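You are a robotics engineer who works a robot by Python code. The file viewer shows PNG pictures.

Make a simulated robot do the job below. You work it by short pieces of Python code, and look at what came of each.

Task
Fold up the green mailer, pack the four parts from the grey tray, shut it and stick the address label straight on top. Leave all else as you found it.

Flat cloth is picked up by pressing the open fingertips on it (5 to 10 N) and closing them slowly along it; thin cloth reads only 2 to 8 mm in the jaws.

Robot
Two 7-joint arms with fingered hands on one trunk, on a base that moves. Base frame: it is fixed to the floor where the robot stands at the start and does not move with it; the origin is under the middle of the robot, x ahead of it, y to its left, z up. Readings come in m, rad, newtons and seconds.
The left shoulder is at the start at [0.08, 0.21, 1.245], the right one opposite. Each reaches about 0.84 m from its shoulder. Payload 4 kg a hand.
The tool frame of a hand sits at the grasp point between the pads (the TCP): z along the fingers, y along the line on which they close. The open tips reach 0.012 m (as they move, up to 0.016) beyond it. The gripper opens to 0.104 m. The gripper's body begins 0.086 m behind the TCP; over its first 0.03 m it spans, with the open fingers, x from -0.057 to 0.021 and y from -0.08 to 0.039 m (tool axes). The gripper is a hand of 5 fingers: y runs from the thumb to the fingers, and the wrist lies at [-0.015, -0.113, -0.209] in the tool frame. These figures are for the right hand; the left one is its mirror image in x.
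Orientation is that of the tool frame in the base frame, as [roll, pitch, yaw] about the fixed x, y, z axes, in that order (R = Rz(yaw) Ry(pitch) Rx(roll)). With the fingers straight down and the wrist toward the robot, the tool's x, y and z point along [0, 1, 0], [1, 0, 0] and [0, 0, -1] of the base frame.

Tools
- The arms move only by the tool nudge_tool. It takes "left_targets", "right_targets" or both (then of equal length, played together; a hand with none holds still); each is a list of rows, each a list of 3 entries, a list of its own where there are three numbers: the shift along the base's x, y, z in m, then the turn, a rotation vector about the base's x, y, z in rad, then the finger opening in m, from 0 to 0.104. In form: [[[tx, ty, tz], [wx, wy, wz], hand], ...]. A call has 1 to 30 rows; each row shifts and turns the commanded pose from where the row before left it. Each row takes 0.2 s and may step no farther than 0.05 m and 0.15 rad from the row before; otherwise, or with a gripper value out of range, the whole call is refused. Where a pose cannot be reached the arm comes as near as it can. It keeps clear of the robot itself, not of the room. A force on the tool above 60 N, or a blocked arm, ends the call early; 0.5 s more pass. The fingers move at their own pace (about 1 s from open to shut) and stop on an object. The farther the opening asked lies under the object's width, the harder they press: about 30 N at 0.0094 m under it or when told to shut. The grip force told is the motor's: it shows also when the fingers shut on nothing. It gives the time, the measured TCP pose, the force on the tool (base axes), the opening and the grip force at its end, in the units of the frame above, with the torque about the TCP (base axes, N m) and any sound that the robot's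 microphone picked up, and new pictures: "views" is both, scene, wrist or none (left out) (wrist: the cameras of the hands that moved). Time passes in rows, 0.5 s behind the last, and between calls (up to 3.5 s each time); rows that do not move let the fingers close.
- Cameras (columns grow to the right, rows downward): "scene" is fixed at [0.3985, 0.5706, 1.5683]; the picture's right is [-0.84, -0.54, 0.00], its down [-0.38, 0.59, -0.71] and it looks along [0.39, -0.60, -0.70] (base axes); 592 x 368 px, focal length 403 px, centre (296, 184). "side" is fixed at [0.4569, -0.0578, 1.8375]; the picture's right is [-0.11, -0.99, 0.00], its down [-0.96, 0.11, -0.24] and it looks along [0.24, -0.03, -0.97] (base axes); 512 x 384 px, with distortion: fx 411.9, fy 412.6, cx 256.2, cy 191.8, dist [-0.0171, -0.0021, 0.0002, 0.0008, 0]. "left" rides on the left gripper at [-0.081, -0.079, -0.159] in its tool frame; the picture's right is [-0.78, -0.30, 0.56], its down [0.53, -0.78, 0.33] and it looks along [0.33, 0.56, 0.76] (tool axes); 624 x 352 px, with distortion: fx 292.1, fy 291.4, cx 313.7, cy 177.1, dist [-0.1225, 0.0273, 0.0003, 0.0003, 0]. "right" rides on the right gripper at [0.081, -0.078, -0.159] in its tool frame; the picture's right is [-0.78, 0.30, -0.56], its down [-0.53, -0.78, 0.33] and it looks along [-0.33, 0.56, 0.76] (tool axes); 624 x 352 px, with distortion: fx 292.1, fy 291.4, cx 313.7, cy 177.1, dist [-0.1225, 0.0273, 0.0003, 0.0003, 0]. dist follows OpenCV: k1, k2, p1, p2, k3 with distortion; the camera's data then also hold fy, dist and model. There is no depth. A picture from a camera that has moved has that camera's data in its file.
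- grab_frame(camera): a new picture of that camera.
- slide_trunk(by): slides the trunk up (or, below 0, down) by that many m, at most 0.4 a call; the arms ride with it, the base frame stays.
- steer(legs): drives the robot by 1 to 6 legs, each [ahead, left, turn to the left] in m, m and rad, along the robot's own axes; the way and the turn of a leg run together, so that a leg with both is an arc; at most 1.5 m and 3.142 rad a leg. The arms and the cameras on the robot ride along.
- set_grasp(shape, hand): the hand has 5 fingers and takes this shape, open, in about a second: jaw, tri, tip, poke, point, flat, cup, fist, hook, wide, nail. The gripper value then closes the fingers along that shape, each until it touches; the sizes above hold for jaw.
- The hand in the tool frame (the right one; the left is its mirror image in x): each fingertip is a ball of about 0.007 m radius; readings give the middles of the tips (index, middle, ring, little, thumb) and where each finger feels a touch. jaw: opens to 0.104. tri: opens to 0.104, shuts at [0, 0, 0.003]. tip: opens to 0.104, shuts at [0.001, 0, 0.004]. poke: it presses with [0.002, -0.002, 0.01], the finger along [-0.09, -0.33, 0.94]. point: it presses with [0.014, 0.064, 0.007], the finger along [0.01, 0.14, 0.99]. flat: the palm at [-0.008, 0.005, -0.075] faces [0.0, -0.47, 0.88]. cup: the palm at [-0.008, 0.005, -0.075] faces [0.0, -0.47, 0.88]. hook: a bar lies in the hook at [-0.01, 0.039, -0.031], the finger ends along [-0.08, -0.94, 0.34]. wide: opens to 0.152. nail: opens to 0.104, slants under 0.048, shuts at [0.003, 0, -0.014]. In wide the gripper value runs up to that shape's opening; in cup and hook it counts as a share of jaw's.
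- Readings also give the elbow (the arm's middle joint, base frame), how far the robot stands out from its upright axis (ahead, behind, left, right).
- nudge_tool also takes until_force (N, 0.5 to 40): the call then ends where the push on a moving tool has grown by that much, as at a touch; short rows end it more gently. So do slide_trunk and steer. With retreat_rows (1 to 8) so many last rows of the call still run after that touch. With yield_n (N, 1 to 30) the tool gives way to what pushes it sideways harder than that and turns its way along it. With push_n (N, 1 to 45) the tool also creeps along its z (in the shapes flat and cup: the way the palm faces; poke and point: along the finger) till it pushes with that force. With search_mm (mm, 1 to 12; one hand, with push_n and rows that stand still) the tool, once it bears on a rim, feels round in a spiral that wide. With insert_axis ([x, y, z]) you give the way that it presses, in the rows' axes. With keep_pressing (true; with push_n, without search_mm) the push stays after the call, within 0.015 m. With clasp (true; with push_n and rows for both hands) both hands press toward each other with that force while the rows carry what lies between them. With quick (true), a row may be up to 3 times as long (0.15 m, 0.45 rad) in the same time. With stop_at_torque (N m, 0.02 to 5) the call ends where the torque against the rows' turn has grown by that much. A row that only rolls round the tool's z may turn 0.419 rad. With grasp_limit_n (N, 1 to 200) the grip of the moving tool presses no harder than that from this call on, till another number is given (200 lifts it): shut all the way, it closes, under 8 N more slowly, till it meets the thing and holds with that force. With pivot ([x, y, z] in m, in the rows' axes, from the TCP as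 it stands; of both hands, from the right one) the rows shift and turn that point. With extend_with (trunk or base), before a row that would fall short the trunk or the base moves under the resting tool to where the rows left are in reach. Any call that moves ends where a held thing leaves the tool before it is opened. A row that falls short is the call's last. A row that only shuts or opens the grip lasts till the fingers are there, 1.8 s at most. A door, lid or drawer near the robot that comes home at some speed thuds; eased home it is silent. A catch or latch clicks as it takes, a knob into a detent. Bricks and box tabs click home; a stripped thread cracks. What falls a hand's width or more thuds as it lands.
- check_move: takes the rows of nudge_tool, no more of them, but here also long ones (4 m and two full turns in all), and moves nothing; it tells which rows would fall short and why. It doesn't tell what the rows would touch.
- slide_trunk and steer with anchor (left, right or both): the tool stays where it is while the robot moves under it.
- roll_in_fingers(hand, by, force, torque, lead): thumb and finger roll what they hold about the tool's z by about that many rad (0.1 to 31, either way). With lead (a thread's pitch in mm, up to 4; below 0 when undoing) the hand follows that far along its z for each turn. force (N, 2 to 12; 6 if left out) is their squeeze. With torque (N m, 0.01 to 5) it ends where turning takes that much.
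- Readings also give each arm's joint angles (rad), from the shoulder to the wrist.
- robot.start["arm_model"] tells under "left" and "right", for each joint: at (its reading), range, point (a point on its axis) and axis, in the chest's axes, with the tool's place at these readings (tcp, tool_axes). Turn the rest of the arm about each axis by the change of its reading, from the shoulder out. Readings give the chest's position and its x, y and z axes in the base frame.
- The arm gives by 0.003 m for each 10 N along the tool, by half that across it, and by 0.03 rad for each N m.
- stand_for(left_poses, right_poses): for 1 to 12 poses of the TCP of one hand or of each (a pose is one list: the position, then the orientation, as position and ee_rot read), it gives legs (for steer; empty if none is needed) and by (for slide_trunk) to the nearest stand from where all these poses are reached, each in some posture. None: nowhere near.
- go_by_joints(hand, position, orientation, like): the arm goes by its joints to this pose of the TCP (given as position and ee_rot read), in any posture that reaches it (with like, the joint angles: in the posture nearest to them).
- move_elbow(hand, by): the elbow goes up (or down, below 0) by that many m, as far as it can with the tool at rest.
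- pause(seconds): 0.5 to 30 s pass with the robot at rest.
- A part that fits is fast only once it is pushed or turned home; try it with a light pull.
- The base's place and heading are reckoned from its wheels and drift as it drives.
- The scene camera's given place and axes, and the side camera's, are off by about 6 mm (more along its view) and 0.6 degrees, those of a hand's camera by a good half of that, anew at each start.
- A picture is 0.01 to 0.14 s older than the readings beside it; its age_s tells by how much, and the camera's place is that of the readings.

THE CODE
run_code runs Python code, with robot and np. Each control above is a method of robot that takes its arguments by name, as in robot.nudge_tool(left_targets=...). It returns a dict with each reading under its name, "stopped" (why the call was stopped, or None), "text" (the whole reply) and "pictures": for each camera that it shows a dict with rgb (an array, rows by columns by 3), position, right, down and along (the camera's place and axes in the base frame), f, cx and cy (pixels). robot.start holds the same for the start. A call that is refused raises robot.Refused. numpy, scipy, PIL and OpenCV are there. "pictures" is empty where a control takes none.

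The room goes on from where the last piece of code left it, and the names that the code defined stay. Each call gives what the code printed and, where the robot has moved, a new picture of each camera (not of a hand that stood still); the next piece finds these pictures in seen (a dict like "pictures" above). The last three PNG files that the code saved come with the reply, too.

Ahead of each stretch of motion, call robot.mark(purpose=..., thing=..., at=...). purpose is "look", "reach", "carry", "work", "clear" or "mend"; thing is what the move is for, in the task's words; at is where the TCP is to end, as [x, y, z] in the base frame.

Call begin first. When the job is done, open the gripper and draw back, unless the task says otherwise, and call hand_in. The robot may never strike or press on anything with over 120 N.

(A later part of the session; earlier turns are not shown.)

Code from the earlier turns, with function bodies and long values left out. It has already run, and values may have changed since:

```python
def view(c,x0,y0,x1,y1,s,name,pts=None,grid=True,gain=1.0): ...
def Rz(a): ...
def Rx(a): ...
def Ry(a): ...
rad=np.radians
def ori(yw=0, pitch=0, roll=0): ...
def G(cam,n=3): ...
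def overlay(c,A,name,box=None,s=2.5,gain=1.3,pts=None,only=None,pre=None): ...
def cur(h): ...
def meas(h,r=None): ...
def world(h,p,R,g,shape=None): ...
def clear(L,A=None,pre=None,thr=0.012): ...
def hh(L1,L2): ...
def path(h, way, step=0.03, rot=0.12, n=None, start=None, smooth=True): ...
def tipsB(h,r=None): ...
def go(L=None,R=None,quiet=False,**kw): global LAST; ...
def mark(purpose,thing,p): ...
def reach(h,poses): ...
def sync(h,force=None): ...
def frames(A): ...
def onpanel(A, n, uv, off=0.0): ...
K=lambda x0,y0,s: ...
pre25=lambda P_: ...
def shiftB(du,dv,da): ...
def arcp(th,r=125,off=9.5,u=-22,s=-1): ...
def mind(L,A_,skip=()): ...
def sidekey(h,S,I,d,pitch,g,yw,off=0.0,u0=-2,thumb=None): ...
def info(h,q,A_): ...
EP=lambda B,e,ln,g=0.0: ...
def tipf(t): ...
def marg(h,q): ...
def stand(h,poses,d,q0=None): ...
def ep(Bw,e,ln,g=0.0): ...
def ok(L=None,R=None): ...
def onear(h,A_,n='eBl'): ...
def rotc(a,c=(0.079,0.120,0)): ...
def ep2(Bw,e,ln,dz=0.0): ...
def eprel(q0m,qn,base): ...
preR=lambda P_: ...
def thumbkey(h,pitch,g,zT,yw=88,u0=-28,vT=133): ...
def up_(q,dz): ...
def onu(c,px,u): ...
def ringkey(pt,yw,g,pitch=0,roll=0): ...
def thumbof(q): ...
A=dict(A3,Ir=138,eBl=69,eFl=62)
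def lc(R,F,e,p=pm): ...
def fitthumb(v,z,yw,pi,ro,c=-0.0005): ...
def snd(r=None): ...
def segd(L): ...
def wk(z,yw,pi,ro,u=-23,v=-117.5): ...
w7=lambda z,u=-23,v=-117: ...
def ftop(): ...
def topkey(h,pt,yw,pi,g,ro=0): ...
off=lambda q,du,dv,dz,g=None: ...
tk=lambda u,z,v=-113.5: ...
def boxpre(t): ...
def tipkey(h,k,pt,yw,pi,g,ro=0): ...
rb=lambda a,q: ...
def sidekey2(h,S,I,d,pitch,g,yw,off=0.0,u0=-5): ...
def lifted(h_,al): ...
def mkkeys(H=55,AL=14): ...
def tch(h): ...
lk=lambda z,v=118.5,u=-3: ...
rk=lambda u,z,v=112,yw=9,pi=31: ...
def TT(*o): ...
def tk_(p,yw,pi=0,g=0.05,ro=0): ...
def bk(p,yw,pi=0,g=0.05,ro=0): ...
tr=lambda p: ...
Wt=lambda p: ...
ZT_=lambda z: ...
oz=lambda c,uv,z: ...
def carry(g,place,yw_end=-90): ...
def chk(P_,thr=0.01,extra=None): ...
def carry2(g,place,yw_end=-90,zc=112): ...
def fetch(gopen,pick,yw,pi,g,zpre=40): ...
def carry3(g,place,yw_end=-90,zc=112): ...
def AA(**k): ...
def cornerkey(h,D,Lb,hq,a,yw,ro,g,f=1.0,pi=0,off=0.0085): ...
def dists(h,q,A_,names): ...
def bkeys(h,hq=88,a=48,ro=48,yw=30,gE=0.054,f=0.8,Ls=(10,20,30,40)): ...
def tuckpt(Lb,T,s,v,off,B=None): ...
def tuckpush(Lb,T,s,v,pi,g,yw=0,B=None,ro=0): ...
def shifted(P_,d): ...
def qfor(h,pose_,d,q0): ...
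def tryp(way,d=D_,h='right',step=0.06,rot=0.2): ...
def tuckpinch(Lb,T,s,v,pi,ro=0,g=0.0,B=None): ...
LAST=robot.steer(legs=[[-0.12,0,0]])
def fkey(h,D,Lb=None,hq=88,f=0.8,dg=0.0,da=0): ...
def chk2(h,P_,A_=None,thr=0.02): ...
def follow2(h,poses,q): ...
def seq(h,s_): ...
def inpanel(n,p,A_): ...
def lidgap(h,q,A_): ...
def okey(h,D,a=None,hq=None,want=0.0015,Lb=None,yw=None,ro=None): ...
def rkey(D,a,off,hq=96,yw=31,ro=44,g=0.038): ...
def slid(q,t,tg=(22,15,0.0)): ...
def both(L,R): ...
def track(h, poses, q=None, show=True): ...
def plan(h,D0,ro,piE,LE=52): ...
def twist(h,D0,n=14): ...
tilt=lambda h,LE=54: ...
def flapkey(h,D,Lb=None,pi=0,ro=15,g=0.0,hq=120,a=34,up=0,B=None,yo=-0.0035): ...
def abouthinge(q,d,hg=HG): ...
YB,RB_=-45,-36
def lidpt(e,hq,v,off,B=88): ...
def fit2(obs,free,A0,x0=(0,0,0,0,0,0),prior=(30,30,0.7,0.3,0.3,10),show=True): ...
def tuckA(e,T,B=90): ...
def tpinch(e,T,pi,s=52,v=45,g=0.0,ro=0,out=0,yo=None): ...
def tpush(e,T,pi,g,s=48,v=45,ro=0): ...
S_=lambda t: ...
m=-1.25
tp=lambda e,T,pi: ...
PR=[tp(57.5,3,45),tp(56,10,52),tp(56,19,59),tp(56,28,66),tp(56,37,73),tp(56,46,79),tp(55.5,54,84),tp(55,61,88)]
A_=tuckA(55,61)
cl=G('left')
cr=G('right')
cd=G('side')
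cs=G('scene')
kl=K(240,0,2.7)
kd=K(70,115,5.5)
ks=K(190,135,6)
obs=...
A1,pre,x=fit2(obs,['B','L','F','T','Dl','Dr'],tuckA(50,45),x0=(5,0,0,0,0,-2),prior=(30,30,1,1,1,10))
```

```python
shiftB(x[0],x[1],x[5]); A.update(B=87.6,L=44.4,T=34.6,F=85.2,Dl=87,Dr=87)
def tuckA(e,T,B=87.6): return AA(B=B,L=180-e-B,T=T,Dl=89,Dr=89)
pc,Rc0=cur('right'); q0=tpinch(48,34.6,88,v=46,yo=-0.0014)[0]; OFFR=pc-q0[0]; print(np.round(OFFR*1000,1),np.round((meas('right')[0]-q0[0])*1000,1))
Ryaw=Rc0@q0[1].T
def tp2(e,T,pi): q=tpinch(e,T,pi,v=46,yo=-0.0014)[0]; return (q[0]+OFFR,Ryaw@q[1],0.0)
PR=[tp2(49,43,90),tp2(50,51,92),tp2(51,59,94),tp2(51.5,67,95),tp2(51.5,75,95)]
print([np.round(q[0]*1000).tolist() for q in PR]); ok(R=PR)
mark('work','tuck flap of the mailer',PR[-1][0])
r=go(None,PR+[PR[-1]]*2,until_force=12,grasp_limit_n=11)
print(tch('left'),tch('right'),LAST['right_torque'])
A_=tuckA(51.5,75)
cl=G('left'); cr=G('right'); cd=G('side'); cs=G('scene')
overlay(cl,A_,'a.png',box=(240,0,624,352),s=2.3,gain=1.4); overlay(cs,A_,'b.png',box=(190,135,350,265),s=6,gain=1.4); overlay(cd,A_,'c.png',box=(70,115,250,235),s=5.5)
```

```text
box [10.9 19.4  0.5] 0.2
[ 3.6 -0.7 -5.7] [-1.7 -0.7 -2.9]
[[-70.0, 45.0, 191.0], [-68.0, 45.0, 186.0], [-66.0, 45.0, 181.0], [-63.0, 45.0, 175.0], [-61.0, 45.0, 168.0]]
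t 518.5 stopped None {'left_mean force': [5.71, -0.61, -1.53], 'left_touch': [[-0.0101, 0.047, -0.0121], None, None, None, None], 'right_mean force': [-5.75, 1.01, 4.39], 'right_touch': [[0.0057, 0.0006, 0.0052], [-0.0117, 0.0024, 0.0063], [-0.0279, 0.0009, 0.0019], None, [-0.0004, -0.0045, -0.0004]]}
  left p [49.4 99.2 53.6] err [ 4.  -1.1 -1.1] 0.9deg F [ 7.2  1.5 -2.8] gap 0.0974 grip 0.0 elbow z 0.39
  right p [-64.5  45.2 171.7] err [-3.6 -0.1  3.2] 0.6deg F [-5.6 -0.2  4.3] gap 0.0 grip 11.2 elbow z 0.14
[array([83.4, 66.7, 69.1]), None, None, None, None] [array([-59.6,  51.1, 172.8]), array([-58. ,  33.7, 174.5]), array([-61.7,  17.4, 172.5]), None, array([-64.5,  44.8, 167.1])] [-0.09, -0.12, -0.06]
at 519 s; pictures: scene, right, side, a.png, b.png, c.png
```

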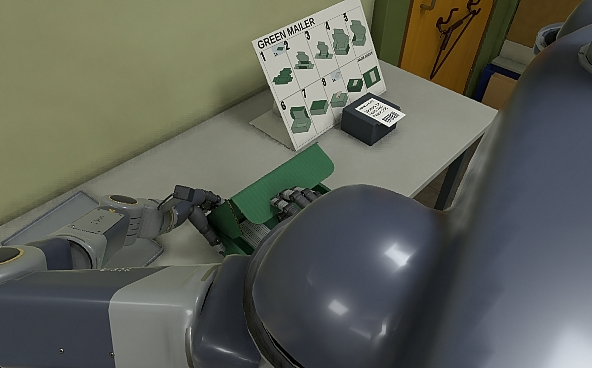

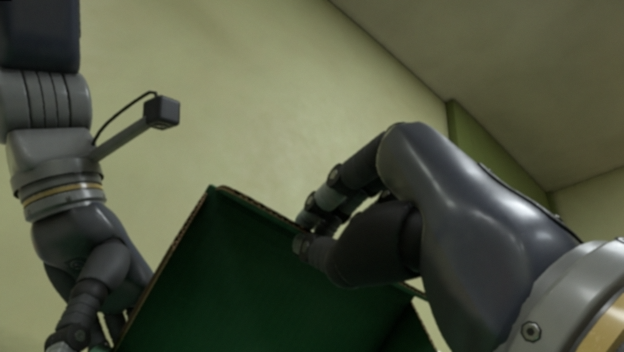

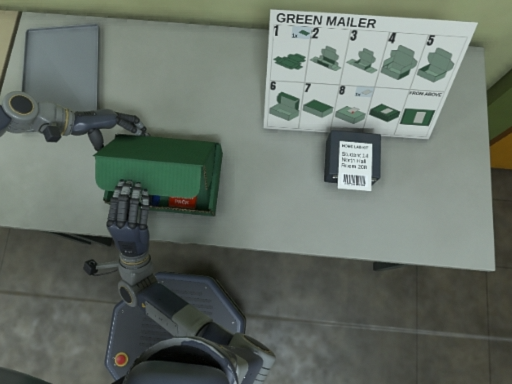

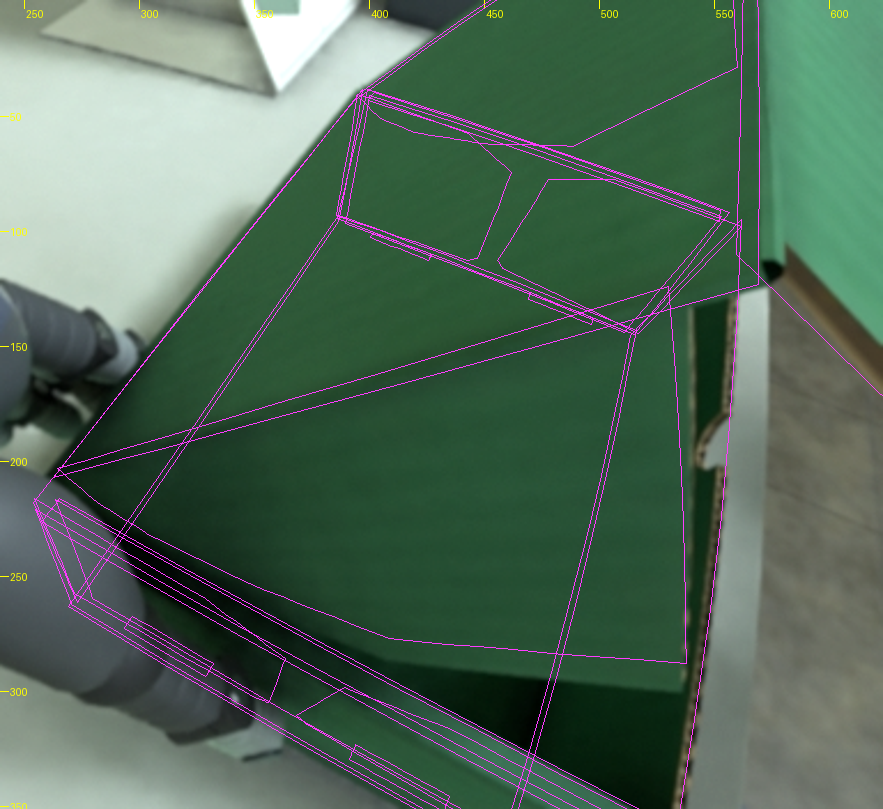

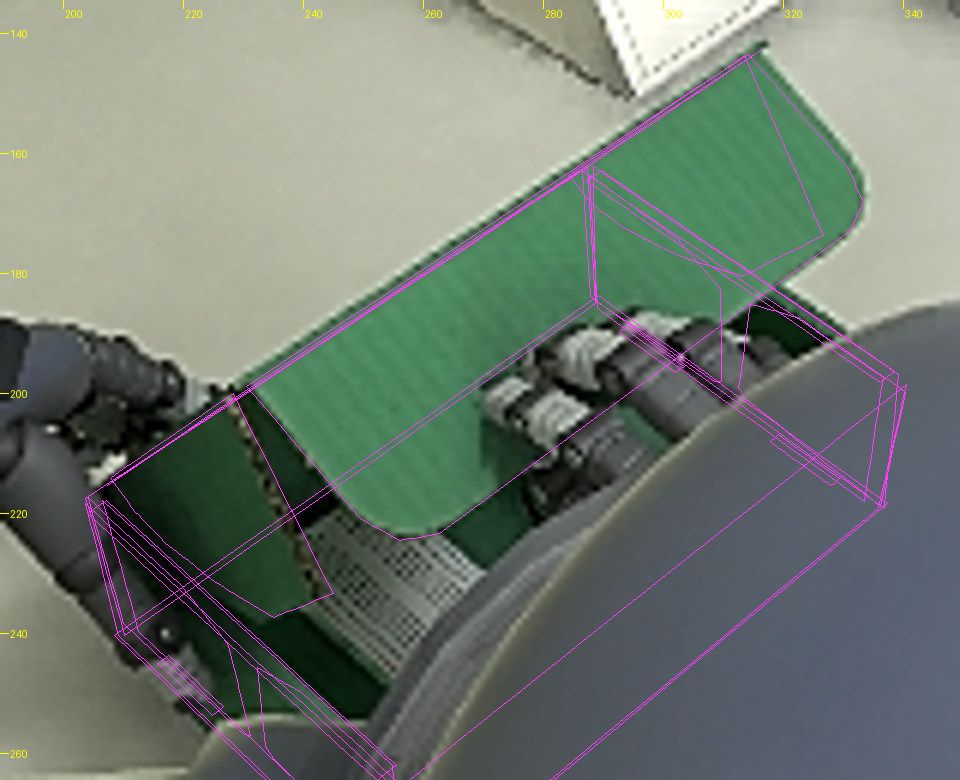

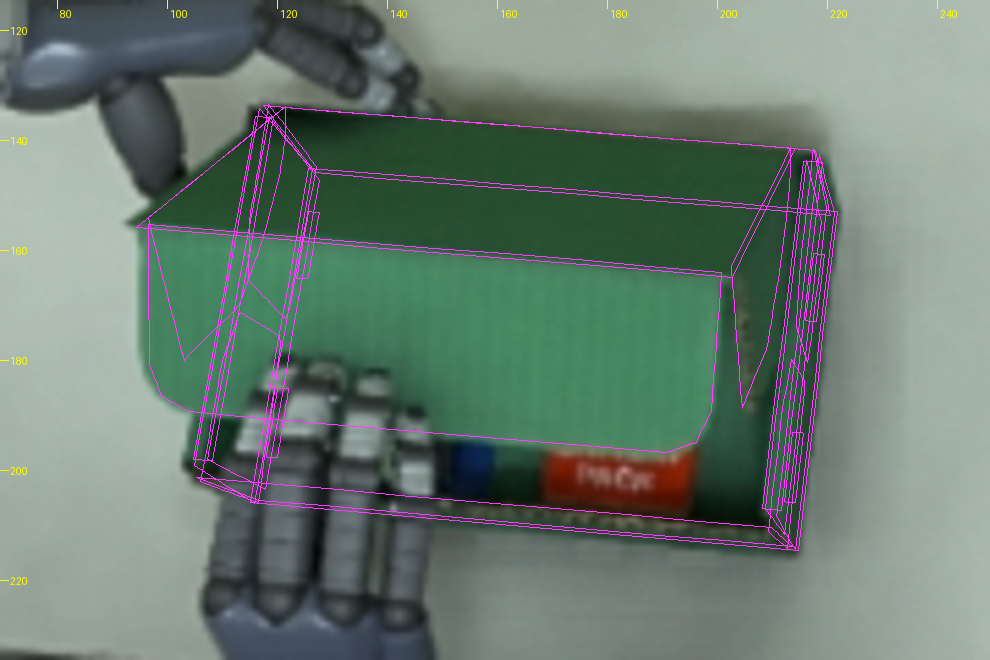

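```python
A.update(L=180-51.5-87.6,T=75)
def ontuck(p,A_):
    M=frames(A_)['T']; q=(p-M[:3,3])@M[:3,:3]; return np.round([(q[0]-0.308)*1000,q[1]*1000,(-q[2]-0.0025)*1000],1)
print([ontuck(t,A) for t in tipsB('right')[[0,1,2,4]]]); print(LAST['right_fingertips'])
pc,Rc0=cur('right'); pm,_=meas('right'); DEF=pc-pm; print(np.round(DEF*1000,1))
def fpush(e,T,pi,g,s,off=0.004,k=0.7):
    A_=tuckA(e,T); pt=onpanel(A_,'T',((308+s)/1000,0.045),off); R=Ryaw@ori(0,pi); y=0.0045+min(g,0.01)*0.25+g/2
    return (pt-R@[0,y,0.004]+DEF*k,R,g),A_
KS=[fpush(51.5,75,95,0.0,50,k=1),fpush(50.5,80,95,0.008,50,k=0.9),fpush(48,86,91,0.022,50),fpush(45,92,85,0.035,49),fpush(41.5,98,78,0.046,48),fpush(37.5,102,71,0.054,47),fpush(33,104,65,0.058,46),fpush(26,104,61,0.058,45),fpush(20,102,60,0.058,44)]
print(np.round((KS[0][0][0]-pc)*1000,1))
for q,A_ in KS: print(np.round(q[0]*1000),clear(world('right',*q),A_,thr=0.02),'tip',np.round(onpanel(A_,'T',(0.377,0),0)*1000))
print(reach('right',[k[0] for k in KS[1:]]))
```

```text
[array([50. , 49.9,  3.1]), array([50.7, 34.5,  2.8]), array([53. , 16.7,  4.3]), array([55.4, 45.1, -9.7])]
[[0.0046, 0.0057, 0.004], [-0.0107, 0.0054, 0.0029], [-0.0284, 0.0063, -0.0004], [-0.0417, 0.0054, -0.0123], [-0.0003, -0.0081, 0.0027]]
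[ 3.6  0.1 -3.2]
[-0.7 -0.3  2.1]
[-62.  45. 171.] {'T': 'middle -3'} tip [-77.   0. 167.]
[-62.  45. 158.] {'T': 'middle -4'} tip [-76.   0. 159.]
[-65.  45. 141.] {'T': 'middle -4'} tip [-76.   0. 146.]
[-67.  45. 124.] {'F': 'thumb 11', 'T': 'middle -4'} tip [-75.   0. 133.]
[-71.  45. 107.] {'F': 'thumb -7', 'T': 'middle -4'} tip [-72.   0. 118.]
[-77.  45.  94.] {'F': 'thumb -5', 'T': 'middle -4'} tip [-71.   0. 105.]
[-83.  44.  82.] {'F': 'thumb 6', 'T': 'middle -4'} tip [-70.   0.  92.]
[-89.  44.  66.] {'F': 'thumb 16', 'T': 'middle -4'} tip [-72.   0.  74.]
[-93.  44.  52.] {'table': 'thumb 12', 'F': 'ring 7', 'T': 'middle -4'} tip [-73.   0.  58.]
['every row is in reach']
at 519 s; pictures: scene, side
```

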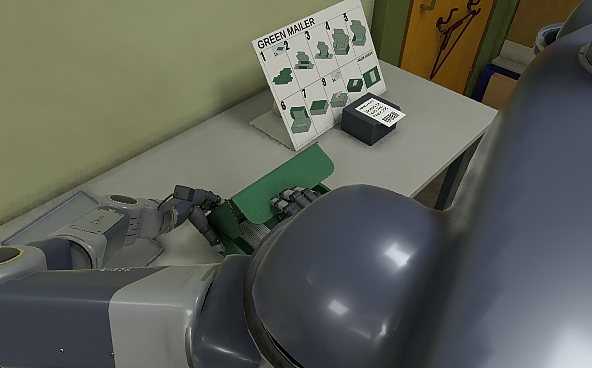

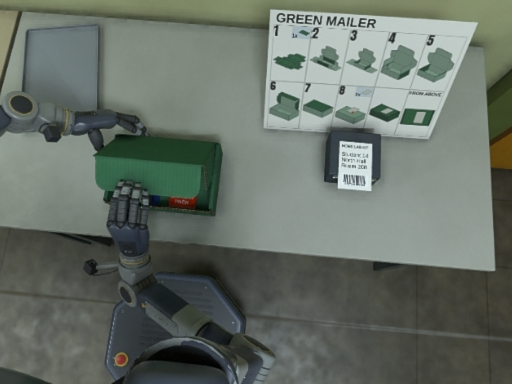

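```python
def fpush(e,T,pi,g,s,off=0.0035,k=0.7):
    A_=tuckA(e,T); pt=onpanel(A_,'T',((308+s)/1000,0.045),off); R=Ryaw@ori(0,pi); y=0.0055+min(g,0.01)*0.15+g/2
    return (pt-R@[0,y,0.0035]+DEF*k,R,g),A_
KS=[fpush(51,80,93,0.008,50,k=1),fpush(50,85,87,0.018,49.5,k=0.9),fpush(48.5,90,80,0.028,49),fpush(46.5,95,73,0.038,48),fpush(44,99,66,0.046,47),fpush(39.5,103,60,0.052,46),fpush(33,104,58,0.054,45),fpush(26,104,58,0.054,44.5),fpush(20,102,58,0.054,44)]
for q,A_ in KS: print(np.round(q[0]*1000),clear(world('right',*q),A_,thr=0.02),'tip',np.round(onpanel(A_,'T',(0.377,0),0)*1000))
PR=[k[0] for k in KS[:7]]; ok(R=PR)
assert not any('F' in clear(world('right',*q),A_,thr=0.008) for q,A_ in KS[:7])
mark('work','tuck flap of the mailer',PR[-1][0])
r=go(None,PR+[PR[-1]]*2,grasp_limit_n=20)
print(tch('left'),tch('right'),LAST['right_torque'])
A_=KS[6][1]; print([ontuck(t,A_) for t in tipsB('right')[[0,1,2]]])
cl=G('left'); cr=G('right'); cd=G('side'); cs=G('scene')
overlay(cl,A_,'a.png',box=(240,0,624,352),s=2.3,gain=1.4); overlay(cr,A_,'b.png',s=1.8,gain=1.4); overlay(cd,A_,'c.png',box=(70,115,250,235),s=5.5)
```

```text
[-60.  45. 159.] {'T': 'middle -6'} tip [-76.   0. 161.]
[-61.  45. 148.] {'T': 'middle -6'} tip [-74.   0. 153.]
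[-64.  45. 137.] {'T': 'middle -5'} tip [-72.   0. 144.]
[-67.  45. 126.] {'F': 'thumb 16', 'T': 'middle -5'} tip [-70.   0. 134.]
[-72.  45. 116.] {'F': 'thumb 3', 'T': 'middle -5'} tip [-69.   0. 124.]
[-78.  44. 103.] {'F': 'thumb 1', 'T': 'middle -5'} tip [-68.   0. 110.]
[-84.  44.  87.] {'F': 'thumb 10', 'T': 'middle -5'} tip [-70.   0.  92.]
[-88.  44.  69.] {'F': 'thumb 15', 'L': 'middle 20', 'T': 'middle -5'} tip [-72.   0.  74.]
[-92.  44.  54.] {'table': 'thumb 16', 'F': 'ring 8', 'L': 'middle 17', 'T': 'middle -5'} tip [-73.   0.  58.]
Traceback (most recent call last):
  File "code325", line 7, in <module>
    assert not any('F' in clear(world('right',*q),A_,thr=0.008) for q,A_ in KS[:7])
           ^^^^^^^^^^^^^^^^^^^^^^^^^^^^^^^^^^^^^^^^^^^^^^^^^^^^^^^^^^^^^^^^^^^^^^^^
AssertionError
at 519 s; pictures: scene, side
```

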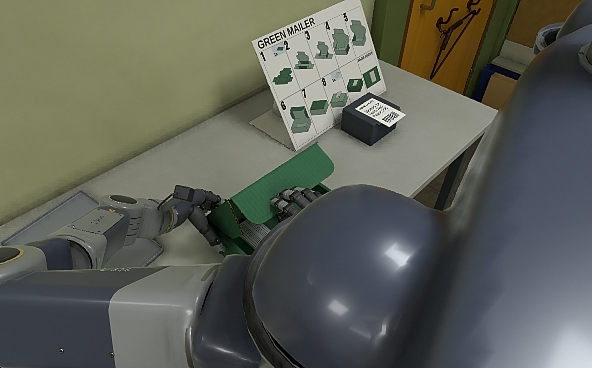

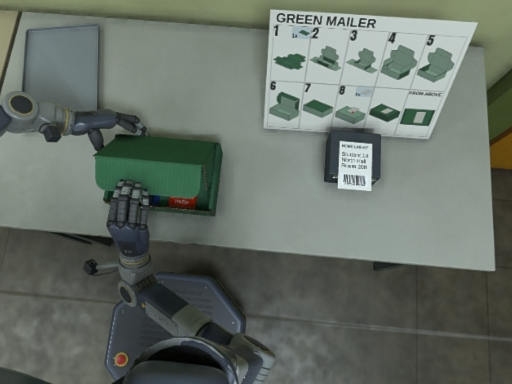

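```python
KS=[fpush(51,79,90,0.008,50,k=1),fpush(50.5,83,82,0.018,49.5,k=0.9),fpush(49.5,87,74,0.028,48.5),fpush(48,91,66,0.038,47.5),fpush(46,95,58,0.046,46.5),fpush(42.5,99,52,0.052,45.5),fpush(38,102,50,0.054,45),fpush(32.5,104,50,0.054,44.5),fpush(26,104,51,0.054,44),fpush(20,102,52,0.054,43.5)]
for q,A_ in KS: print(np.round(q[0]*1000),clear(world('right',*q),A_,thr=0.02),'tip',np.round(onpanel(A_,'T',(0.377,0),0)*1000))
PR=[k[0] for k in KS[:8]]; ok(R=PR)
assert not any('F' in clear(world('right',*q),A_,thr=0.008) for q,A_ in KS[:8])
mark('work','tuck flap of the mailer',PR[-1][0])
r=go(None,PR+[PR[-1]]*2,grasp_limit_n=20)
print(tch('left'),tch('right'),LAST['right_torque'])
A_=KS[7][1]; print([ontuck(t,A_) for t in tipsB('right')[[0,1,2]]])
cl=G('left'); cr=G('right'); cd=G('side'); cs=G('scene')
overlay(cl,A_,'a.png',box=(240,0,624,352),s=2.3,gain=1.4); overlay(cr,A_,'b.png',s=1.8,gain=1.4); overlay(cd,A_,'c.png',box=(70,115,250,235),s=5.5)
```

```text
[-61.  45. 160.] {'T': 'middle -6'} tip [-76.   0. 162.]
[-62.  45. 151.] {'T': 'middle -6'} tip [-75.   0. 156.]
[-66.  45. 143.] {'T': 'middle -5'} tip [-73.   0. 149.]
[-70.  45. 134.] {'T': 'middle -5'} tip [-72.   0. 142.]
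[-75.  44. 126.] {'F': 'thumb 16', 'T': 'middle -5'} tip [-71.   0. 133.]
[-81.  44. 116.] {'F': 'thumb 12', 'T': 'middle -5'} tip [-70.   0. 120.]
[-85.  44. 104.] {'F': 'thumb 13', 'T': 'middle -5'} tip [-70.   0. 107.]
[-88.  44.  89.] {'F': 'thumb 17', 'L': 'middle 18', 'T': 'middle -5'} tip [-71.   0.  91.]
[-91.  44.  72.] {'L': 'middle 15', 'T': 'middle -5'} tip [-72.   0.  74.]
[-94.  44.  57.] {'F': 'ring 8', 'L': 'middle 13', 'T': 'middle -5'} tip [-73.   0.  58.]
t 521.0 stopped None {'left_mean force': [3.36, -0.18, -0.75], 'left_touch': [[-0.0093, 0.0472, -0.0099], None, None, None, None], 'right_mean force': [-2.55, 0.47, 1.82], 'right_touch': [[0.0093, 0.0397, 0.0124], None, None, None, None]}
  left p [46.9 99.3 52.8] err [ 1.6 -0.9 -1.9] 0.6deg F [ 3.8  0.5 -1.4] gap 0.097 grip 0.1 elbow z 0.39
  right p [-88.6  41.2  91. ] err [-0.5 -3.1  1.6] 0.0deg F [-2.  -0.   1.4] gap 0.0557 grip 0.1 elbow z 0.16
[array([80.4, 66. , 66.1]), None, None, None, None] [array([-53.9,  51.6, 113.4]), None, None, None, None] [0.0, -0.13, 0.04]
[array([42.7, 48.1, -0.4]), array([45. , 31.5,  0.7]), array([43.3, 14.2,  3.9])]
at 521 s; pictures: scene, right, side, a.png, b.png, c.png
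```

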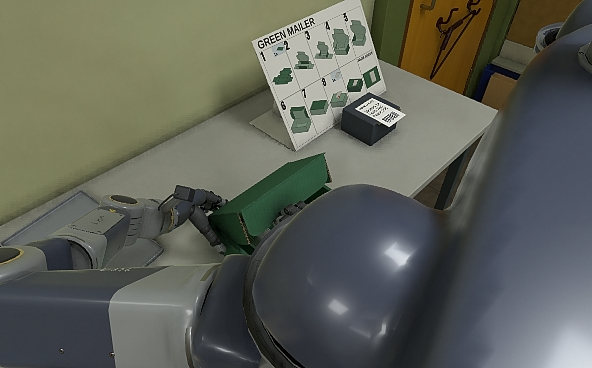

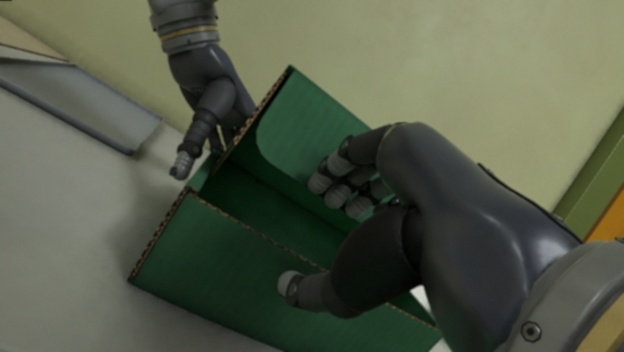

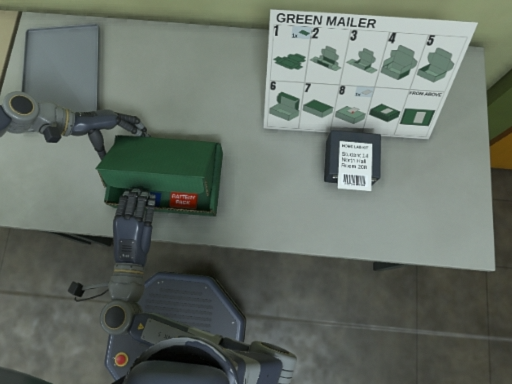

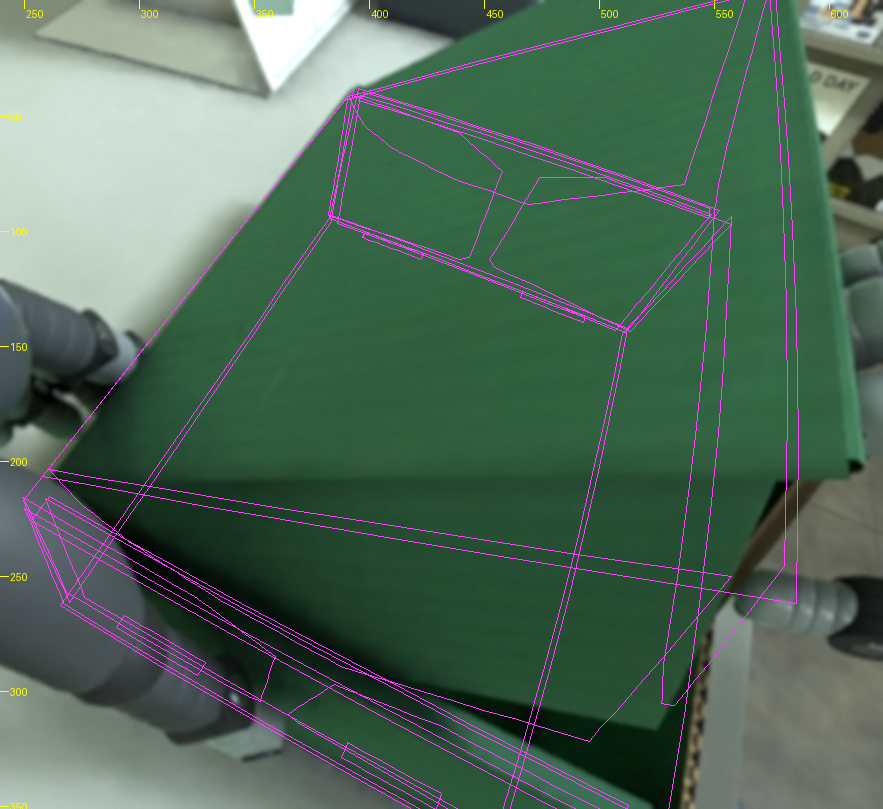

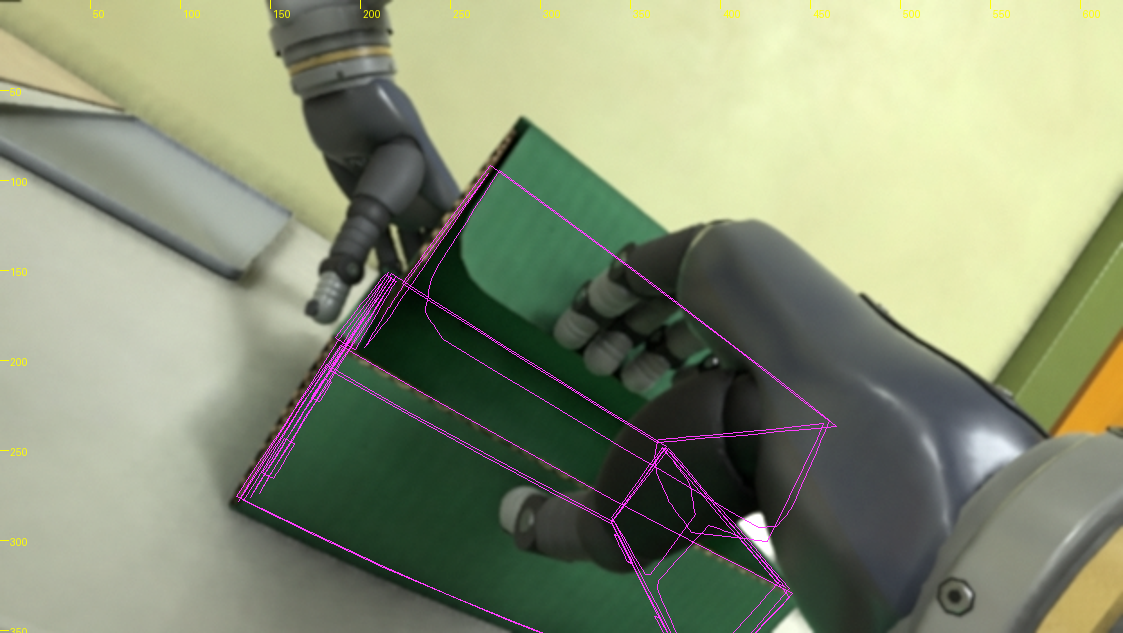

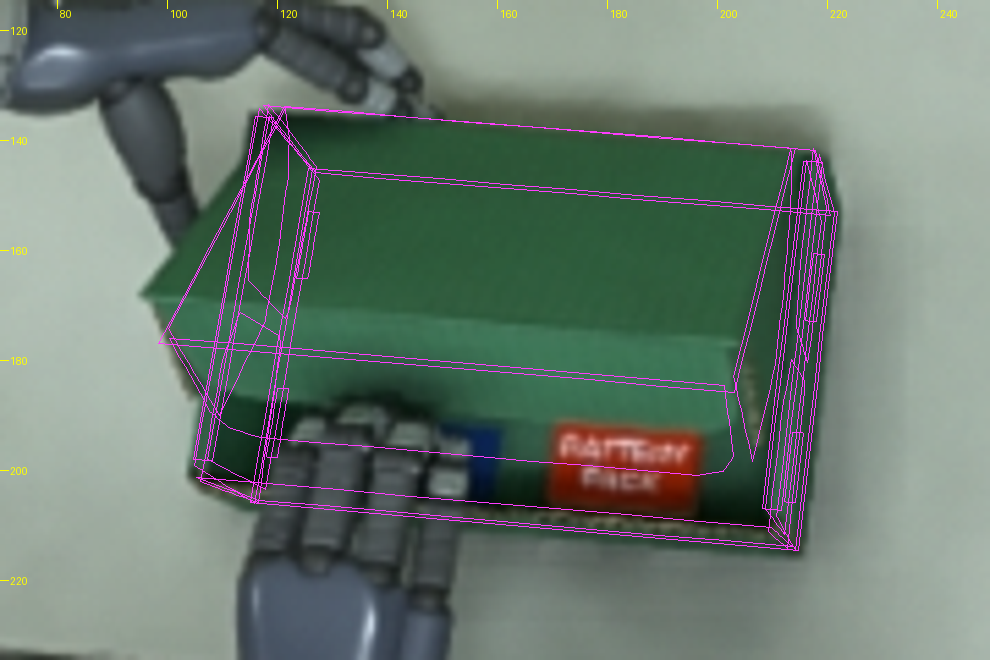

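```python
kl=K(240,0,2.3); kd=K(70,115,5.5); kr=K(0,0,1.8)
view(cr,110,50,440,300,3.2,'a.png',gain=1.6)
obs=[(cl,'L',(308,111),kl(856,468),m),(cl,'Dl',(279,178),kl(655,729)),(cl,'B',(154,-120),kl(357,90)),
 (cd,'B',(154,120),kd(250,112)),(cd,'B',(154,-120),kd(825,150)),(cd,'F',(-79,-122),kd(803,556)),(cd,'base',(79,-123),kd(842,210)),(cd,'L',(308,111),kd(140,293)),(cd,'L',(308,-111),kd(738,343)),(cd,'T',(372,-101),kd(722,424)),
 (cr,'L',(308,111),kr(521,120),m),(cr,'T',(372,101),kr(470,275)),(cr,'F',(-79,120),kr(232,503)),(cr,'F',(-154,120),kr(340,341))]
A1,pre,x=fit2(obs,['B','L','F','T'],tuckA(42,110),x0=(0,0,0,0,0,0),prior=(30,30,1,1,1,10))
print('e',180-A1['B']-A1['L'])
Rr=Rz(rad(x[5]))@Ry(rad(x[4]))@Rx(rad(x[3]))
print([ontuck((t-x[:3]/1000)@Rr,A1) for t in tipsB('right')[[0,1,2]]], np.round(tipsB('left')*1000,1))
overlay(cr,A1,'b.png',box=(110,50,440,300),s=3.2,pre=pre,gain=1.6)
```

```text
pose [-0.3  0.9  0.2  0.5 -0.8  0.1] {'B': 89.5, 'L': 48.1, 'F': 89.9, 'T': 118.3} rms 1.3
[0.5 1.1 0.4 2.  1.9 1.6 1.4 0.5 1.  0.3 1.  6.4 2.4 0.7]
e 42.39671161017069
[array([65.7, 48.2,  9.1]), array([67.8, 31.6, 10.5]), array([65.6, 14.3, 13.5])] [[ 85.3  55.2  53.6]
 [ 93.   66.1  43.2]
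 [103.   78.7  37. ]
 [118.2  95.9  42.6]
 [  3.1 136.4  50.5]]
at 521 s; pictures: a.png, b.png
```

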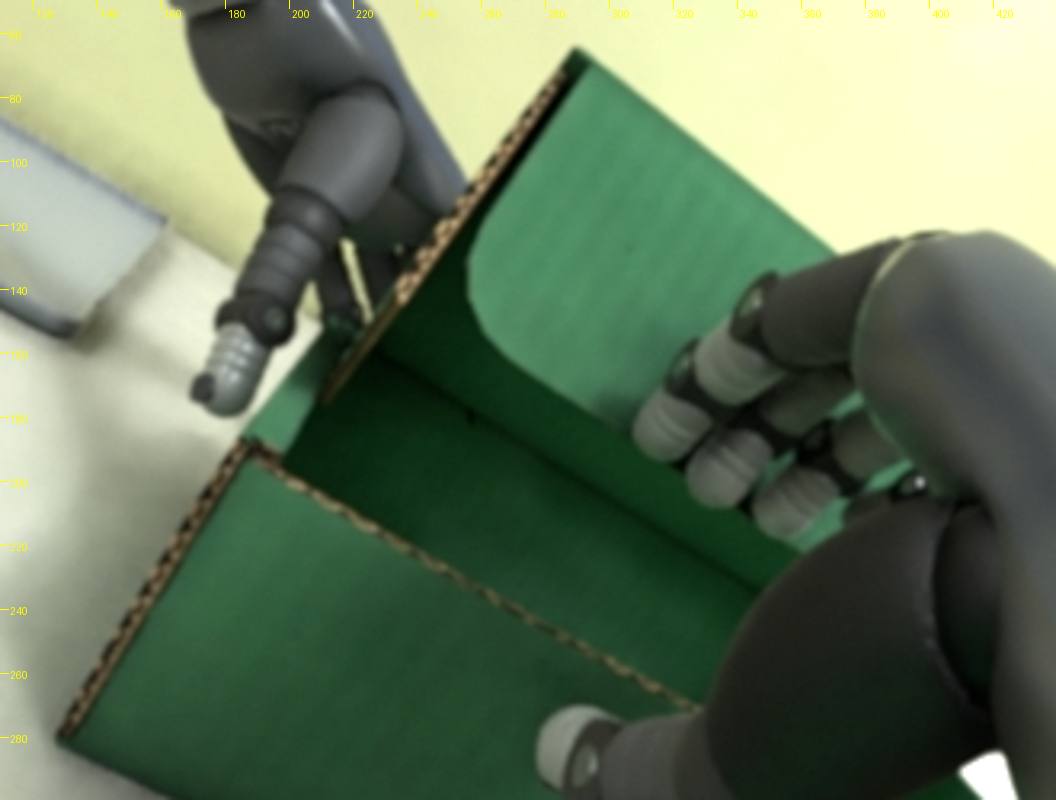

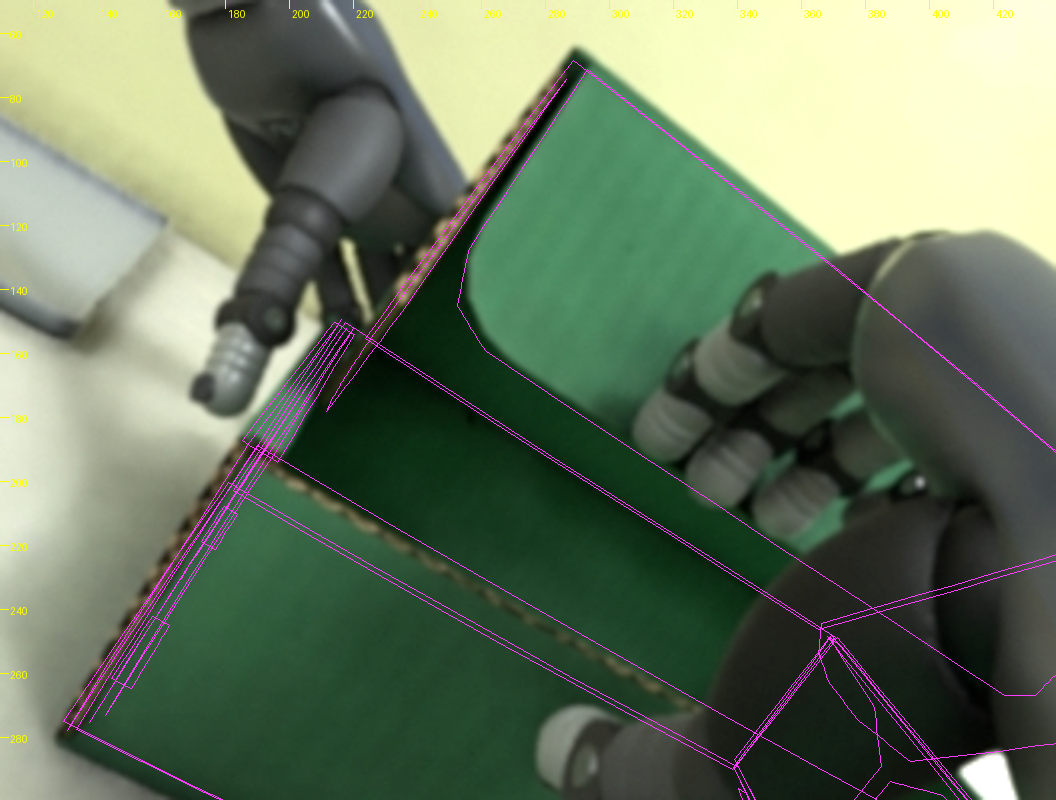

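```python
A.update(B=89.5,L=48.1,T=117,F=86)
def tuckA(e,T,B=89.5): return AA(B=B,L=180-e-B,T=T,Dl=89,Dr=89)
pcL,RcL=cur('left'); pmL,RmL=meas('left'); TIPL=np.array(LAST['left_fingertips']); print(TIPL); DL=pcL-pmL
def lcorner(pt,ro,g=0.098):
    R=ori(YB,0,ro)@ori(YB,0,RB_).T@RcL
    return (np.array(pt)/1000-R@TIPL[0]+DL*[1,0,0.5],R,g)
def llid(e,hq,ro,v=55,press=0.0005,g=0.098):
    A_=tuckA(e,110); q=lcorner(onpanel(A_,'L',((154+hq)/1000,v/1000),0.005)*1000,ro,g)
    M=frames(A_)['L']; X=((TIPL[:4]@q[1].T+q[0]-DL*[1,0,0.5])-M[:3,3])@M[:3,:3]; on=X[:,0]>0.154
    d=(-X[on,2]-0.0025-0.005).min()+press
    return (q[0]+M[:3,2]*d,q[1],g),A_
LK=[(lcorner((85.3,55,66),-35),A),(lcorner((83.5,55,78),-33),A),llid(42.4,12,-31),llid(42.4,26,-28),llid(41.5,39,-25),llid(39.5,50,-22),llid(36.5,59,-19),llid(33,65,-17)]
for q,A_ in LK: print(np.round(q[0]*1000),np.round((q[0]+TIPL[[0,2,4]]@q[1].T)*1000).tolist(),clear(world('left',*q),A_,thr=0.008),hh(world('left',*q),world('right',*cur('right'),0.054)))
PL=[k[0] for k in LK]; ok(L=PL)
```

```text
[[-0.0058  0.0581  0.003 ]
 [ 0.011   0.0564  0.0037]
 [ 0.0277  0.0553 -0.0006]
 [ 0.0431  0.0548 -0.0185]
 [-0.0006 -0.0573  0.0033]]
[46. 99. 66.] [[84.0, 55.0, 67.0], [102.0, 78.0, 51.0], [2.0, 137.0, 64.0]] {'B': 'index -3', 'L': 'index -2', 'Sl': 'thumb 7', 'Pl': 'thumb 7'} thumb-index 103
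[44. 99. 78.] [[82.0, 55.0, 79.0], [100.0, 79.0, 64.0], [1.0, 137.0, 76.0]] {'B': 'index -2', 'L': 'index -2', 'Sl': 'thumb 8', 'Pl': 'thumb 6'} thumb-index 98
[35. 99. 86.] [[73.0, 55.0, 87.0], [92.0, 79.0, 72.0], [-8.0, 137.0, 83.0]] {'B': 'middle -2', 'L': 'index -2'} thumb-index 91
[ 25. 100.  96.] [[63.0, 55.0, 96.0], [82.0, 80.0, 84.0], [-18.0, 137.0, 93.0]] {'B': 'ring 4', 'L': 'index -2'} thumb-index 84
[ 15. 100. 104.] [[53.0, 55.0, 104.0], [72.0, 80.0, 94.0], [-28.0, 137.0, 101.0]] {'L': 'index -2'} thumb-index 78
[  5. 100. 111.] [[43.0, 55.0, 111.0], [63.0, 80.0, 101.0], [-38.0, 137.0, 107.0]] {'L': 'index -2'} thumb-index 75
[ -4. 100. 114.] [[34.0, 55.0, 114.0], [54.0, 81.0, 106.0], [-47.0, 138.0, 111.0]] {'L': 'index -2'} thumb-index 73
[-11.  99. 115.] [[27.0, 55.0, 114.0], [47.0, 81.0, 108.0], [-54.0, 138.0, 111.0]] {'L': 'index -2'} thumb-index 71
at 521 s; pictures: scene, side
```

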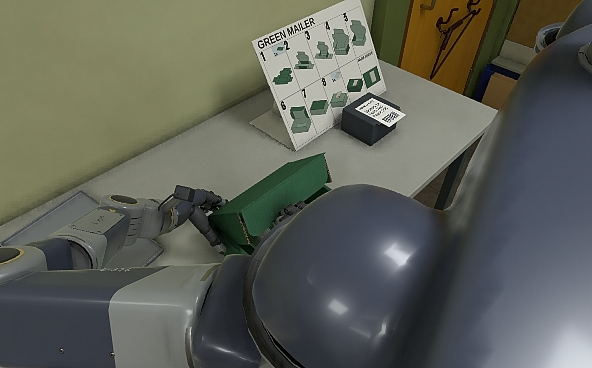

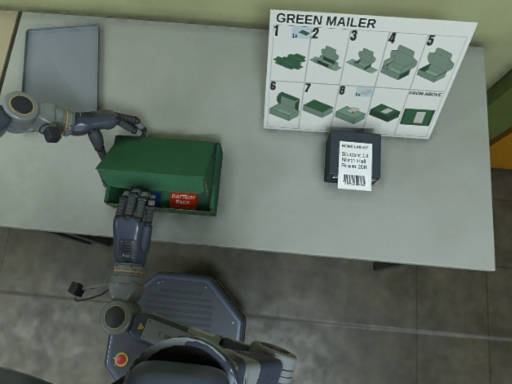

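```python
def thumbk(pt,pi,g,v=48): 
    R=ori(0,pi); return (np.array([pt[0],v,pt[-1]])/1000-R@[0,-0.008-g/2,0.003],R,g)
def fingk(pt,pi,g,v=48):
    R=ori(0,pi); return (np.array([pt[0],v,pt[-1]])/1000-R@[0,0.007+g/2,0.004],R,g)
for e,T in((43,62),(50,62),(55,62),(50,70)): print(e,T,np.round(onpanel(tuckA(e,T),'T',(0.377,0),0)*1000),np.round(onpanel(tuckA(e,T),'T',(0.353,0),0.006)*1000))
sync('right',[0,0,0]); print(np.round(tipsB('right')*1000))
preC=thumbk((-72,214),14,0.056)
wR=[fingk((-70,123),50,0.054,44),fingk((-92,140),49,0.054,45),fingk((-108,170),46,0.054,46),fingk((-96,215),38,0.055,47),fingk((-50,240),26,0.056,48),preC]
PR=path('right',wR,step=0.022,rot=0.12)
for q in PR: print(np.round(q[0]*1000),clear(world('right',*q),tuckA(44,62),thr=0.01),clear(world('right',*q),tuckA(54,62),thr=0.01),hh(world('left',*cur('left'),0.098),world('right',*q)))
print(reach('right',PR))
```

```text
43 62 [-99.   0. 157.] [-78.   0. 170.]
50 62 [-87.   0. 178.] [-65.   0. 189.]
55 62 [-77.   0. 192.] [-54.   0. 201.]
50 70 [-85.   0. 169.] [-64.   0. 183.]
[[ -62.   48.  116.]
 [ -64.   31.  114.]
 [ -66.   14.  117.]
 [ -73.   -1.  127.]
 [-109.   40.   63.]]
[-103.   44.  105.] {'T': 'index -9'} {} thumb-index 125
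[-116.   45.  119.] {'T': 'middle -7'} {} thumb-index 140
[-127.   46.  136.] {'T': 'index -3'} {} cam-index 150
[-131.   46.  154.] {} {} cam-index 147
[-130.   47.  174.] {} {} cam-index 141
[-124.   47.  192.] {} {} cam-index 134
[-111.   47.  207.] {} {} cam-index 124
[-95.  48. 218.] {} {} cam-index 114
[-78.  48. 225.] {} {} cam-index 105
[-58.  48. 227.] {} {} cam-index 99
[-38.  48. 226.] {} {} cam-index 95
['every row is in reach']
at 521 s; pictures: scene, side
```

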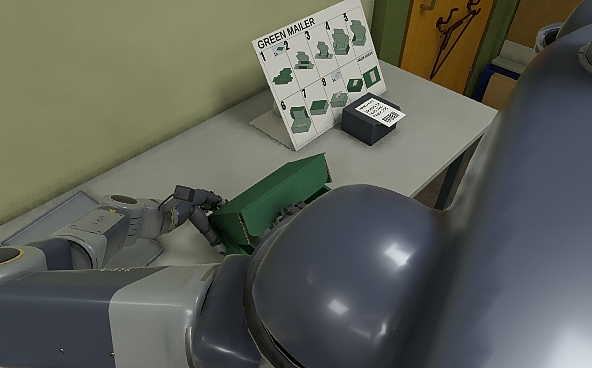

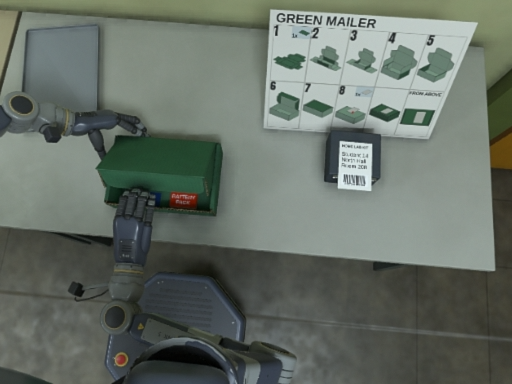

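```python
wR=[fingk((-72,124),50,0.054,44),fingk((-96,139),49,0.054,45),fingk((-115,168),46,0.054,46),fingk((-100,215),38,0.055,47),fingk((-50,240),26,0.056,48),preC]
PR=path('right',wR,step=0.022,rot=0.12); ok(R=PR)
mark('mend','tuck flap of the mailer',preC[0])
go(None,PR)
print(tch('left'),tch('right'))
A_=tuckA(50,62)
cl=G('left'); cr=G('right'); cd=G('side'); cs=G('scene')
overlay(cl,A_,'a.png',box=(240,0,624,352),s=2.3,gain=1.4); overlay(cr,A_,'b.png',s=1.8,gain=1.4); overlay(cd,A_,'c.png',box=(70,115,250,235),s=5.5)
```

```text
t 523.7 stopped None {}
  left p [45.9 98.9 53.6] err [ 0.5 -1.4 -1.1] 0.3deg F [0.5 0.1 0.2] gap 0.0951 grip 0.1 elbow z 0.39
  right p [-38.1  49.4 223.8] err [-0.3  1.4 -1.9] 0.7deg F [-0.6 -0.   0.3] gap 0.0565 grip 0.0 elbow z 0.16
[] []
at 524 s; pictures: scene, right, side, a.png, b.png, c.png
```

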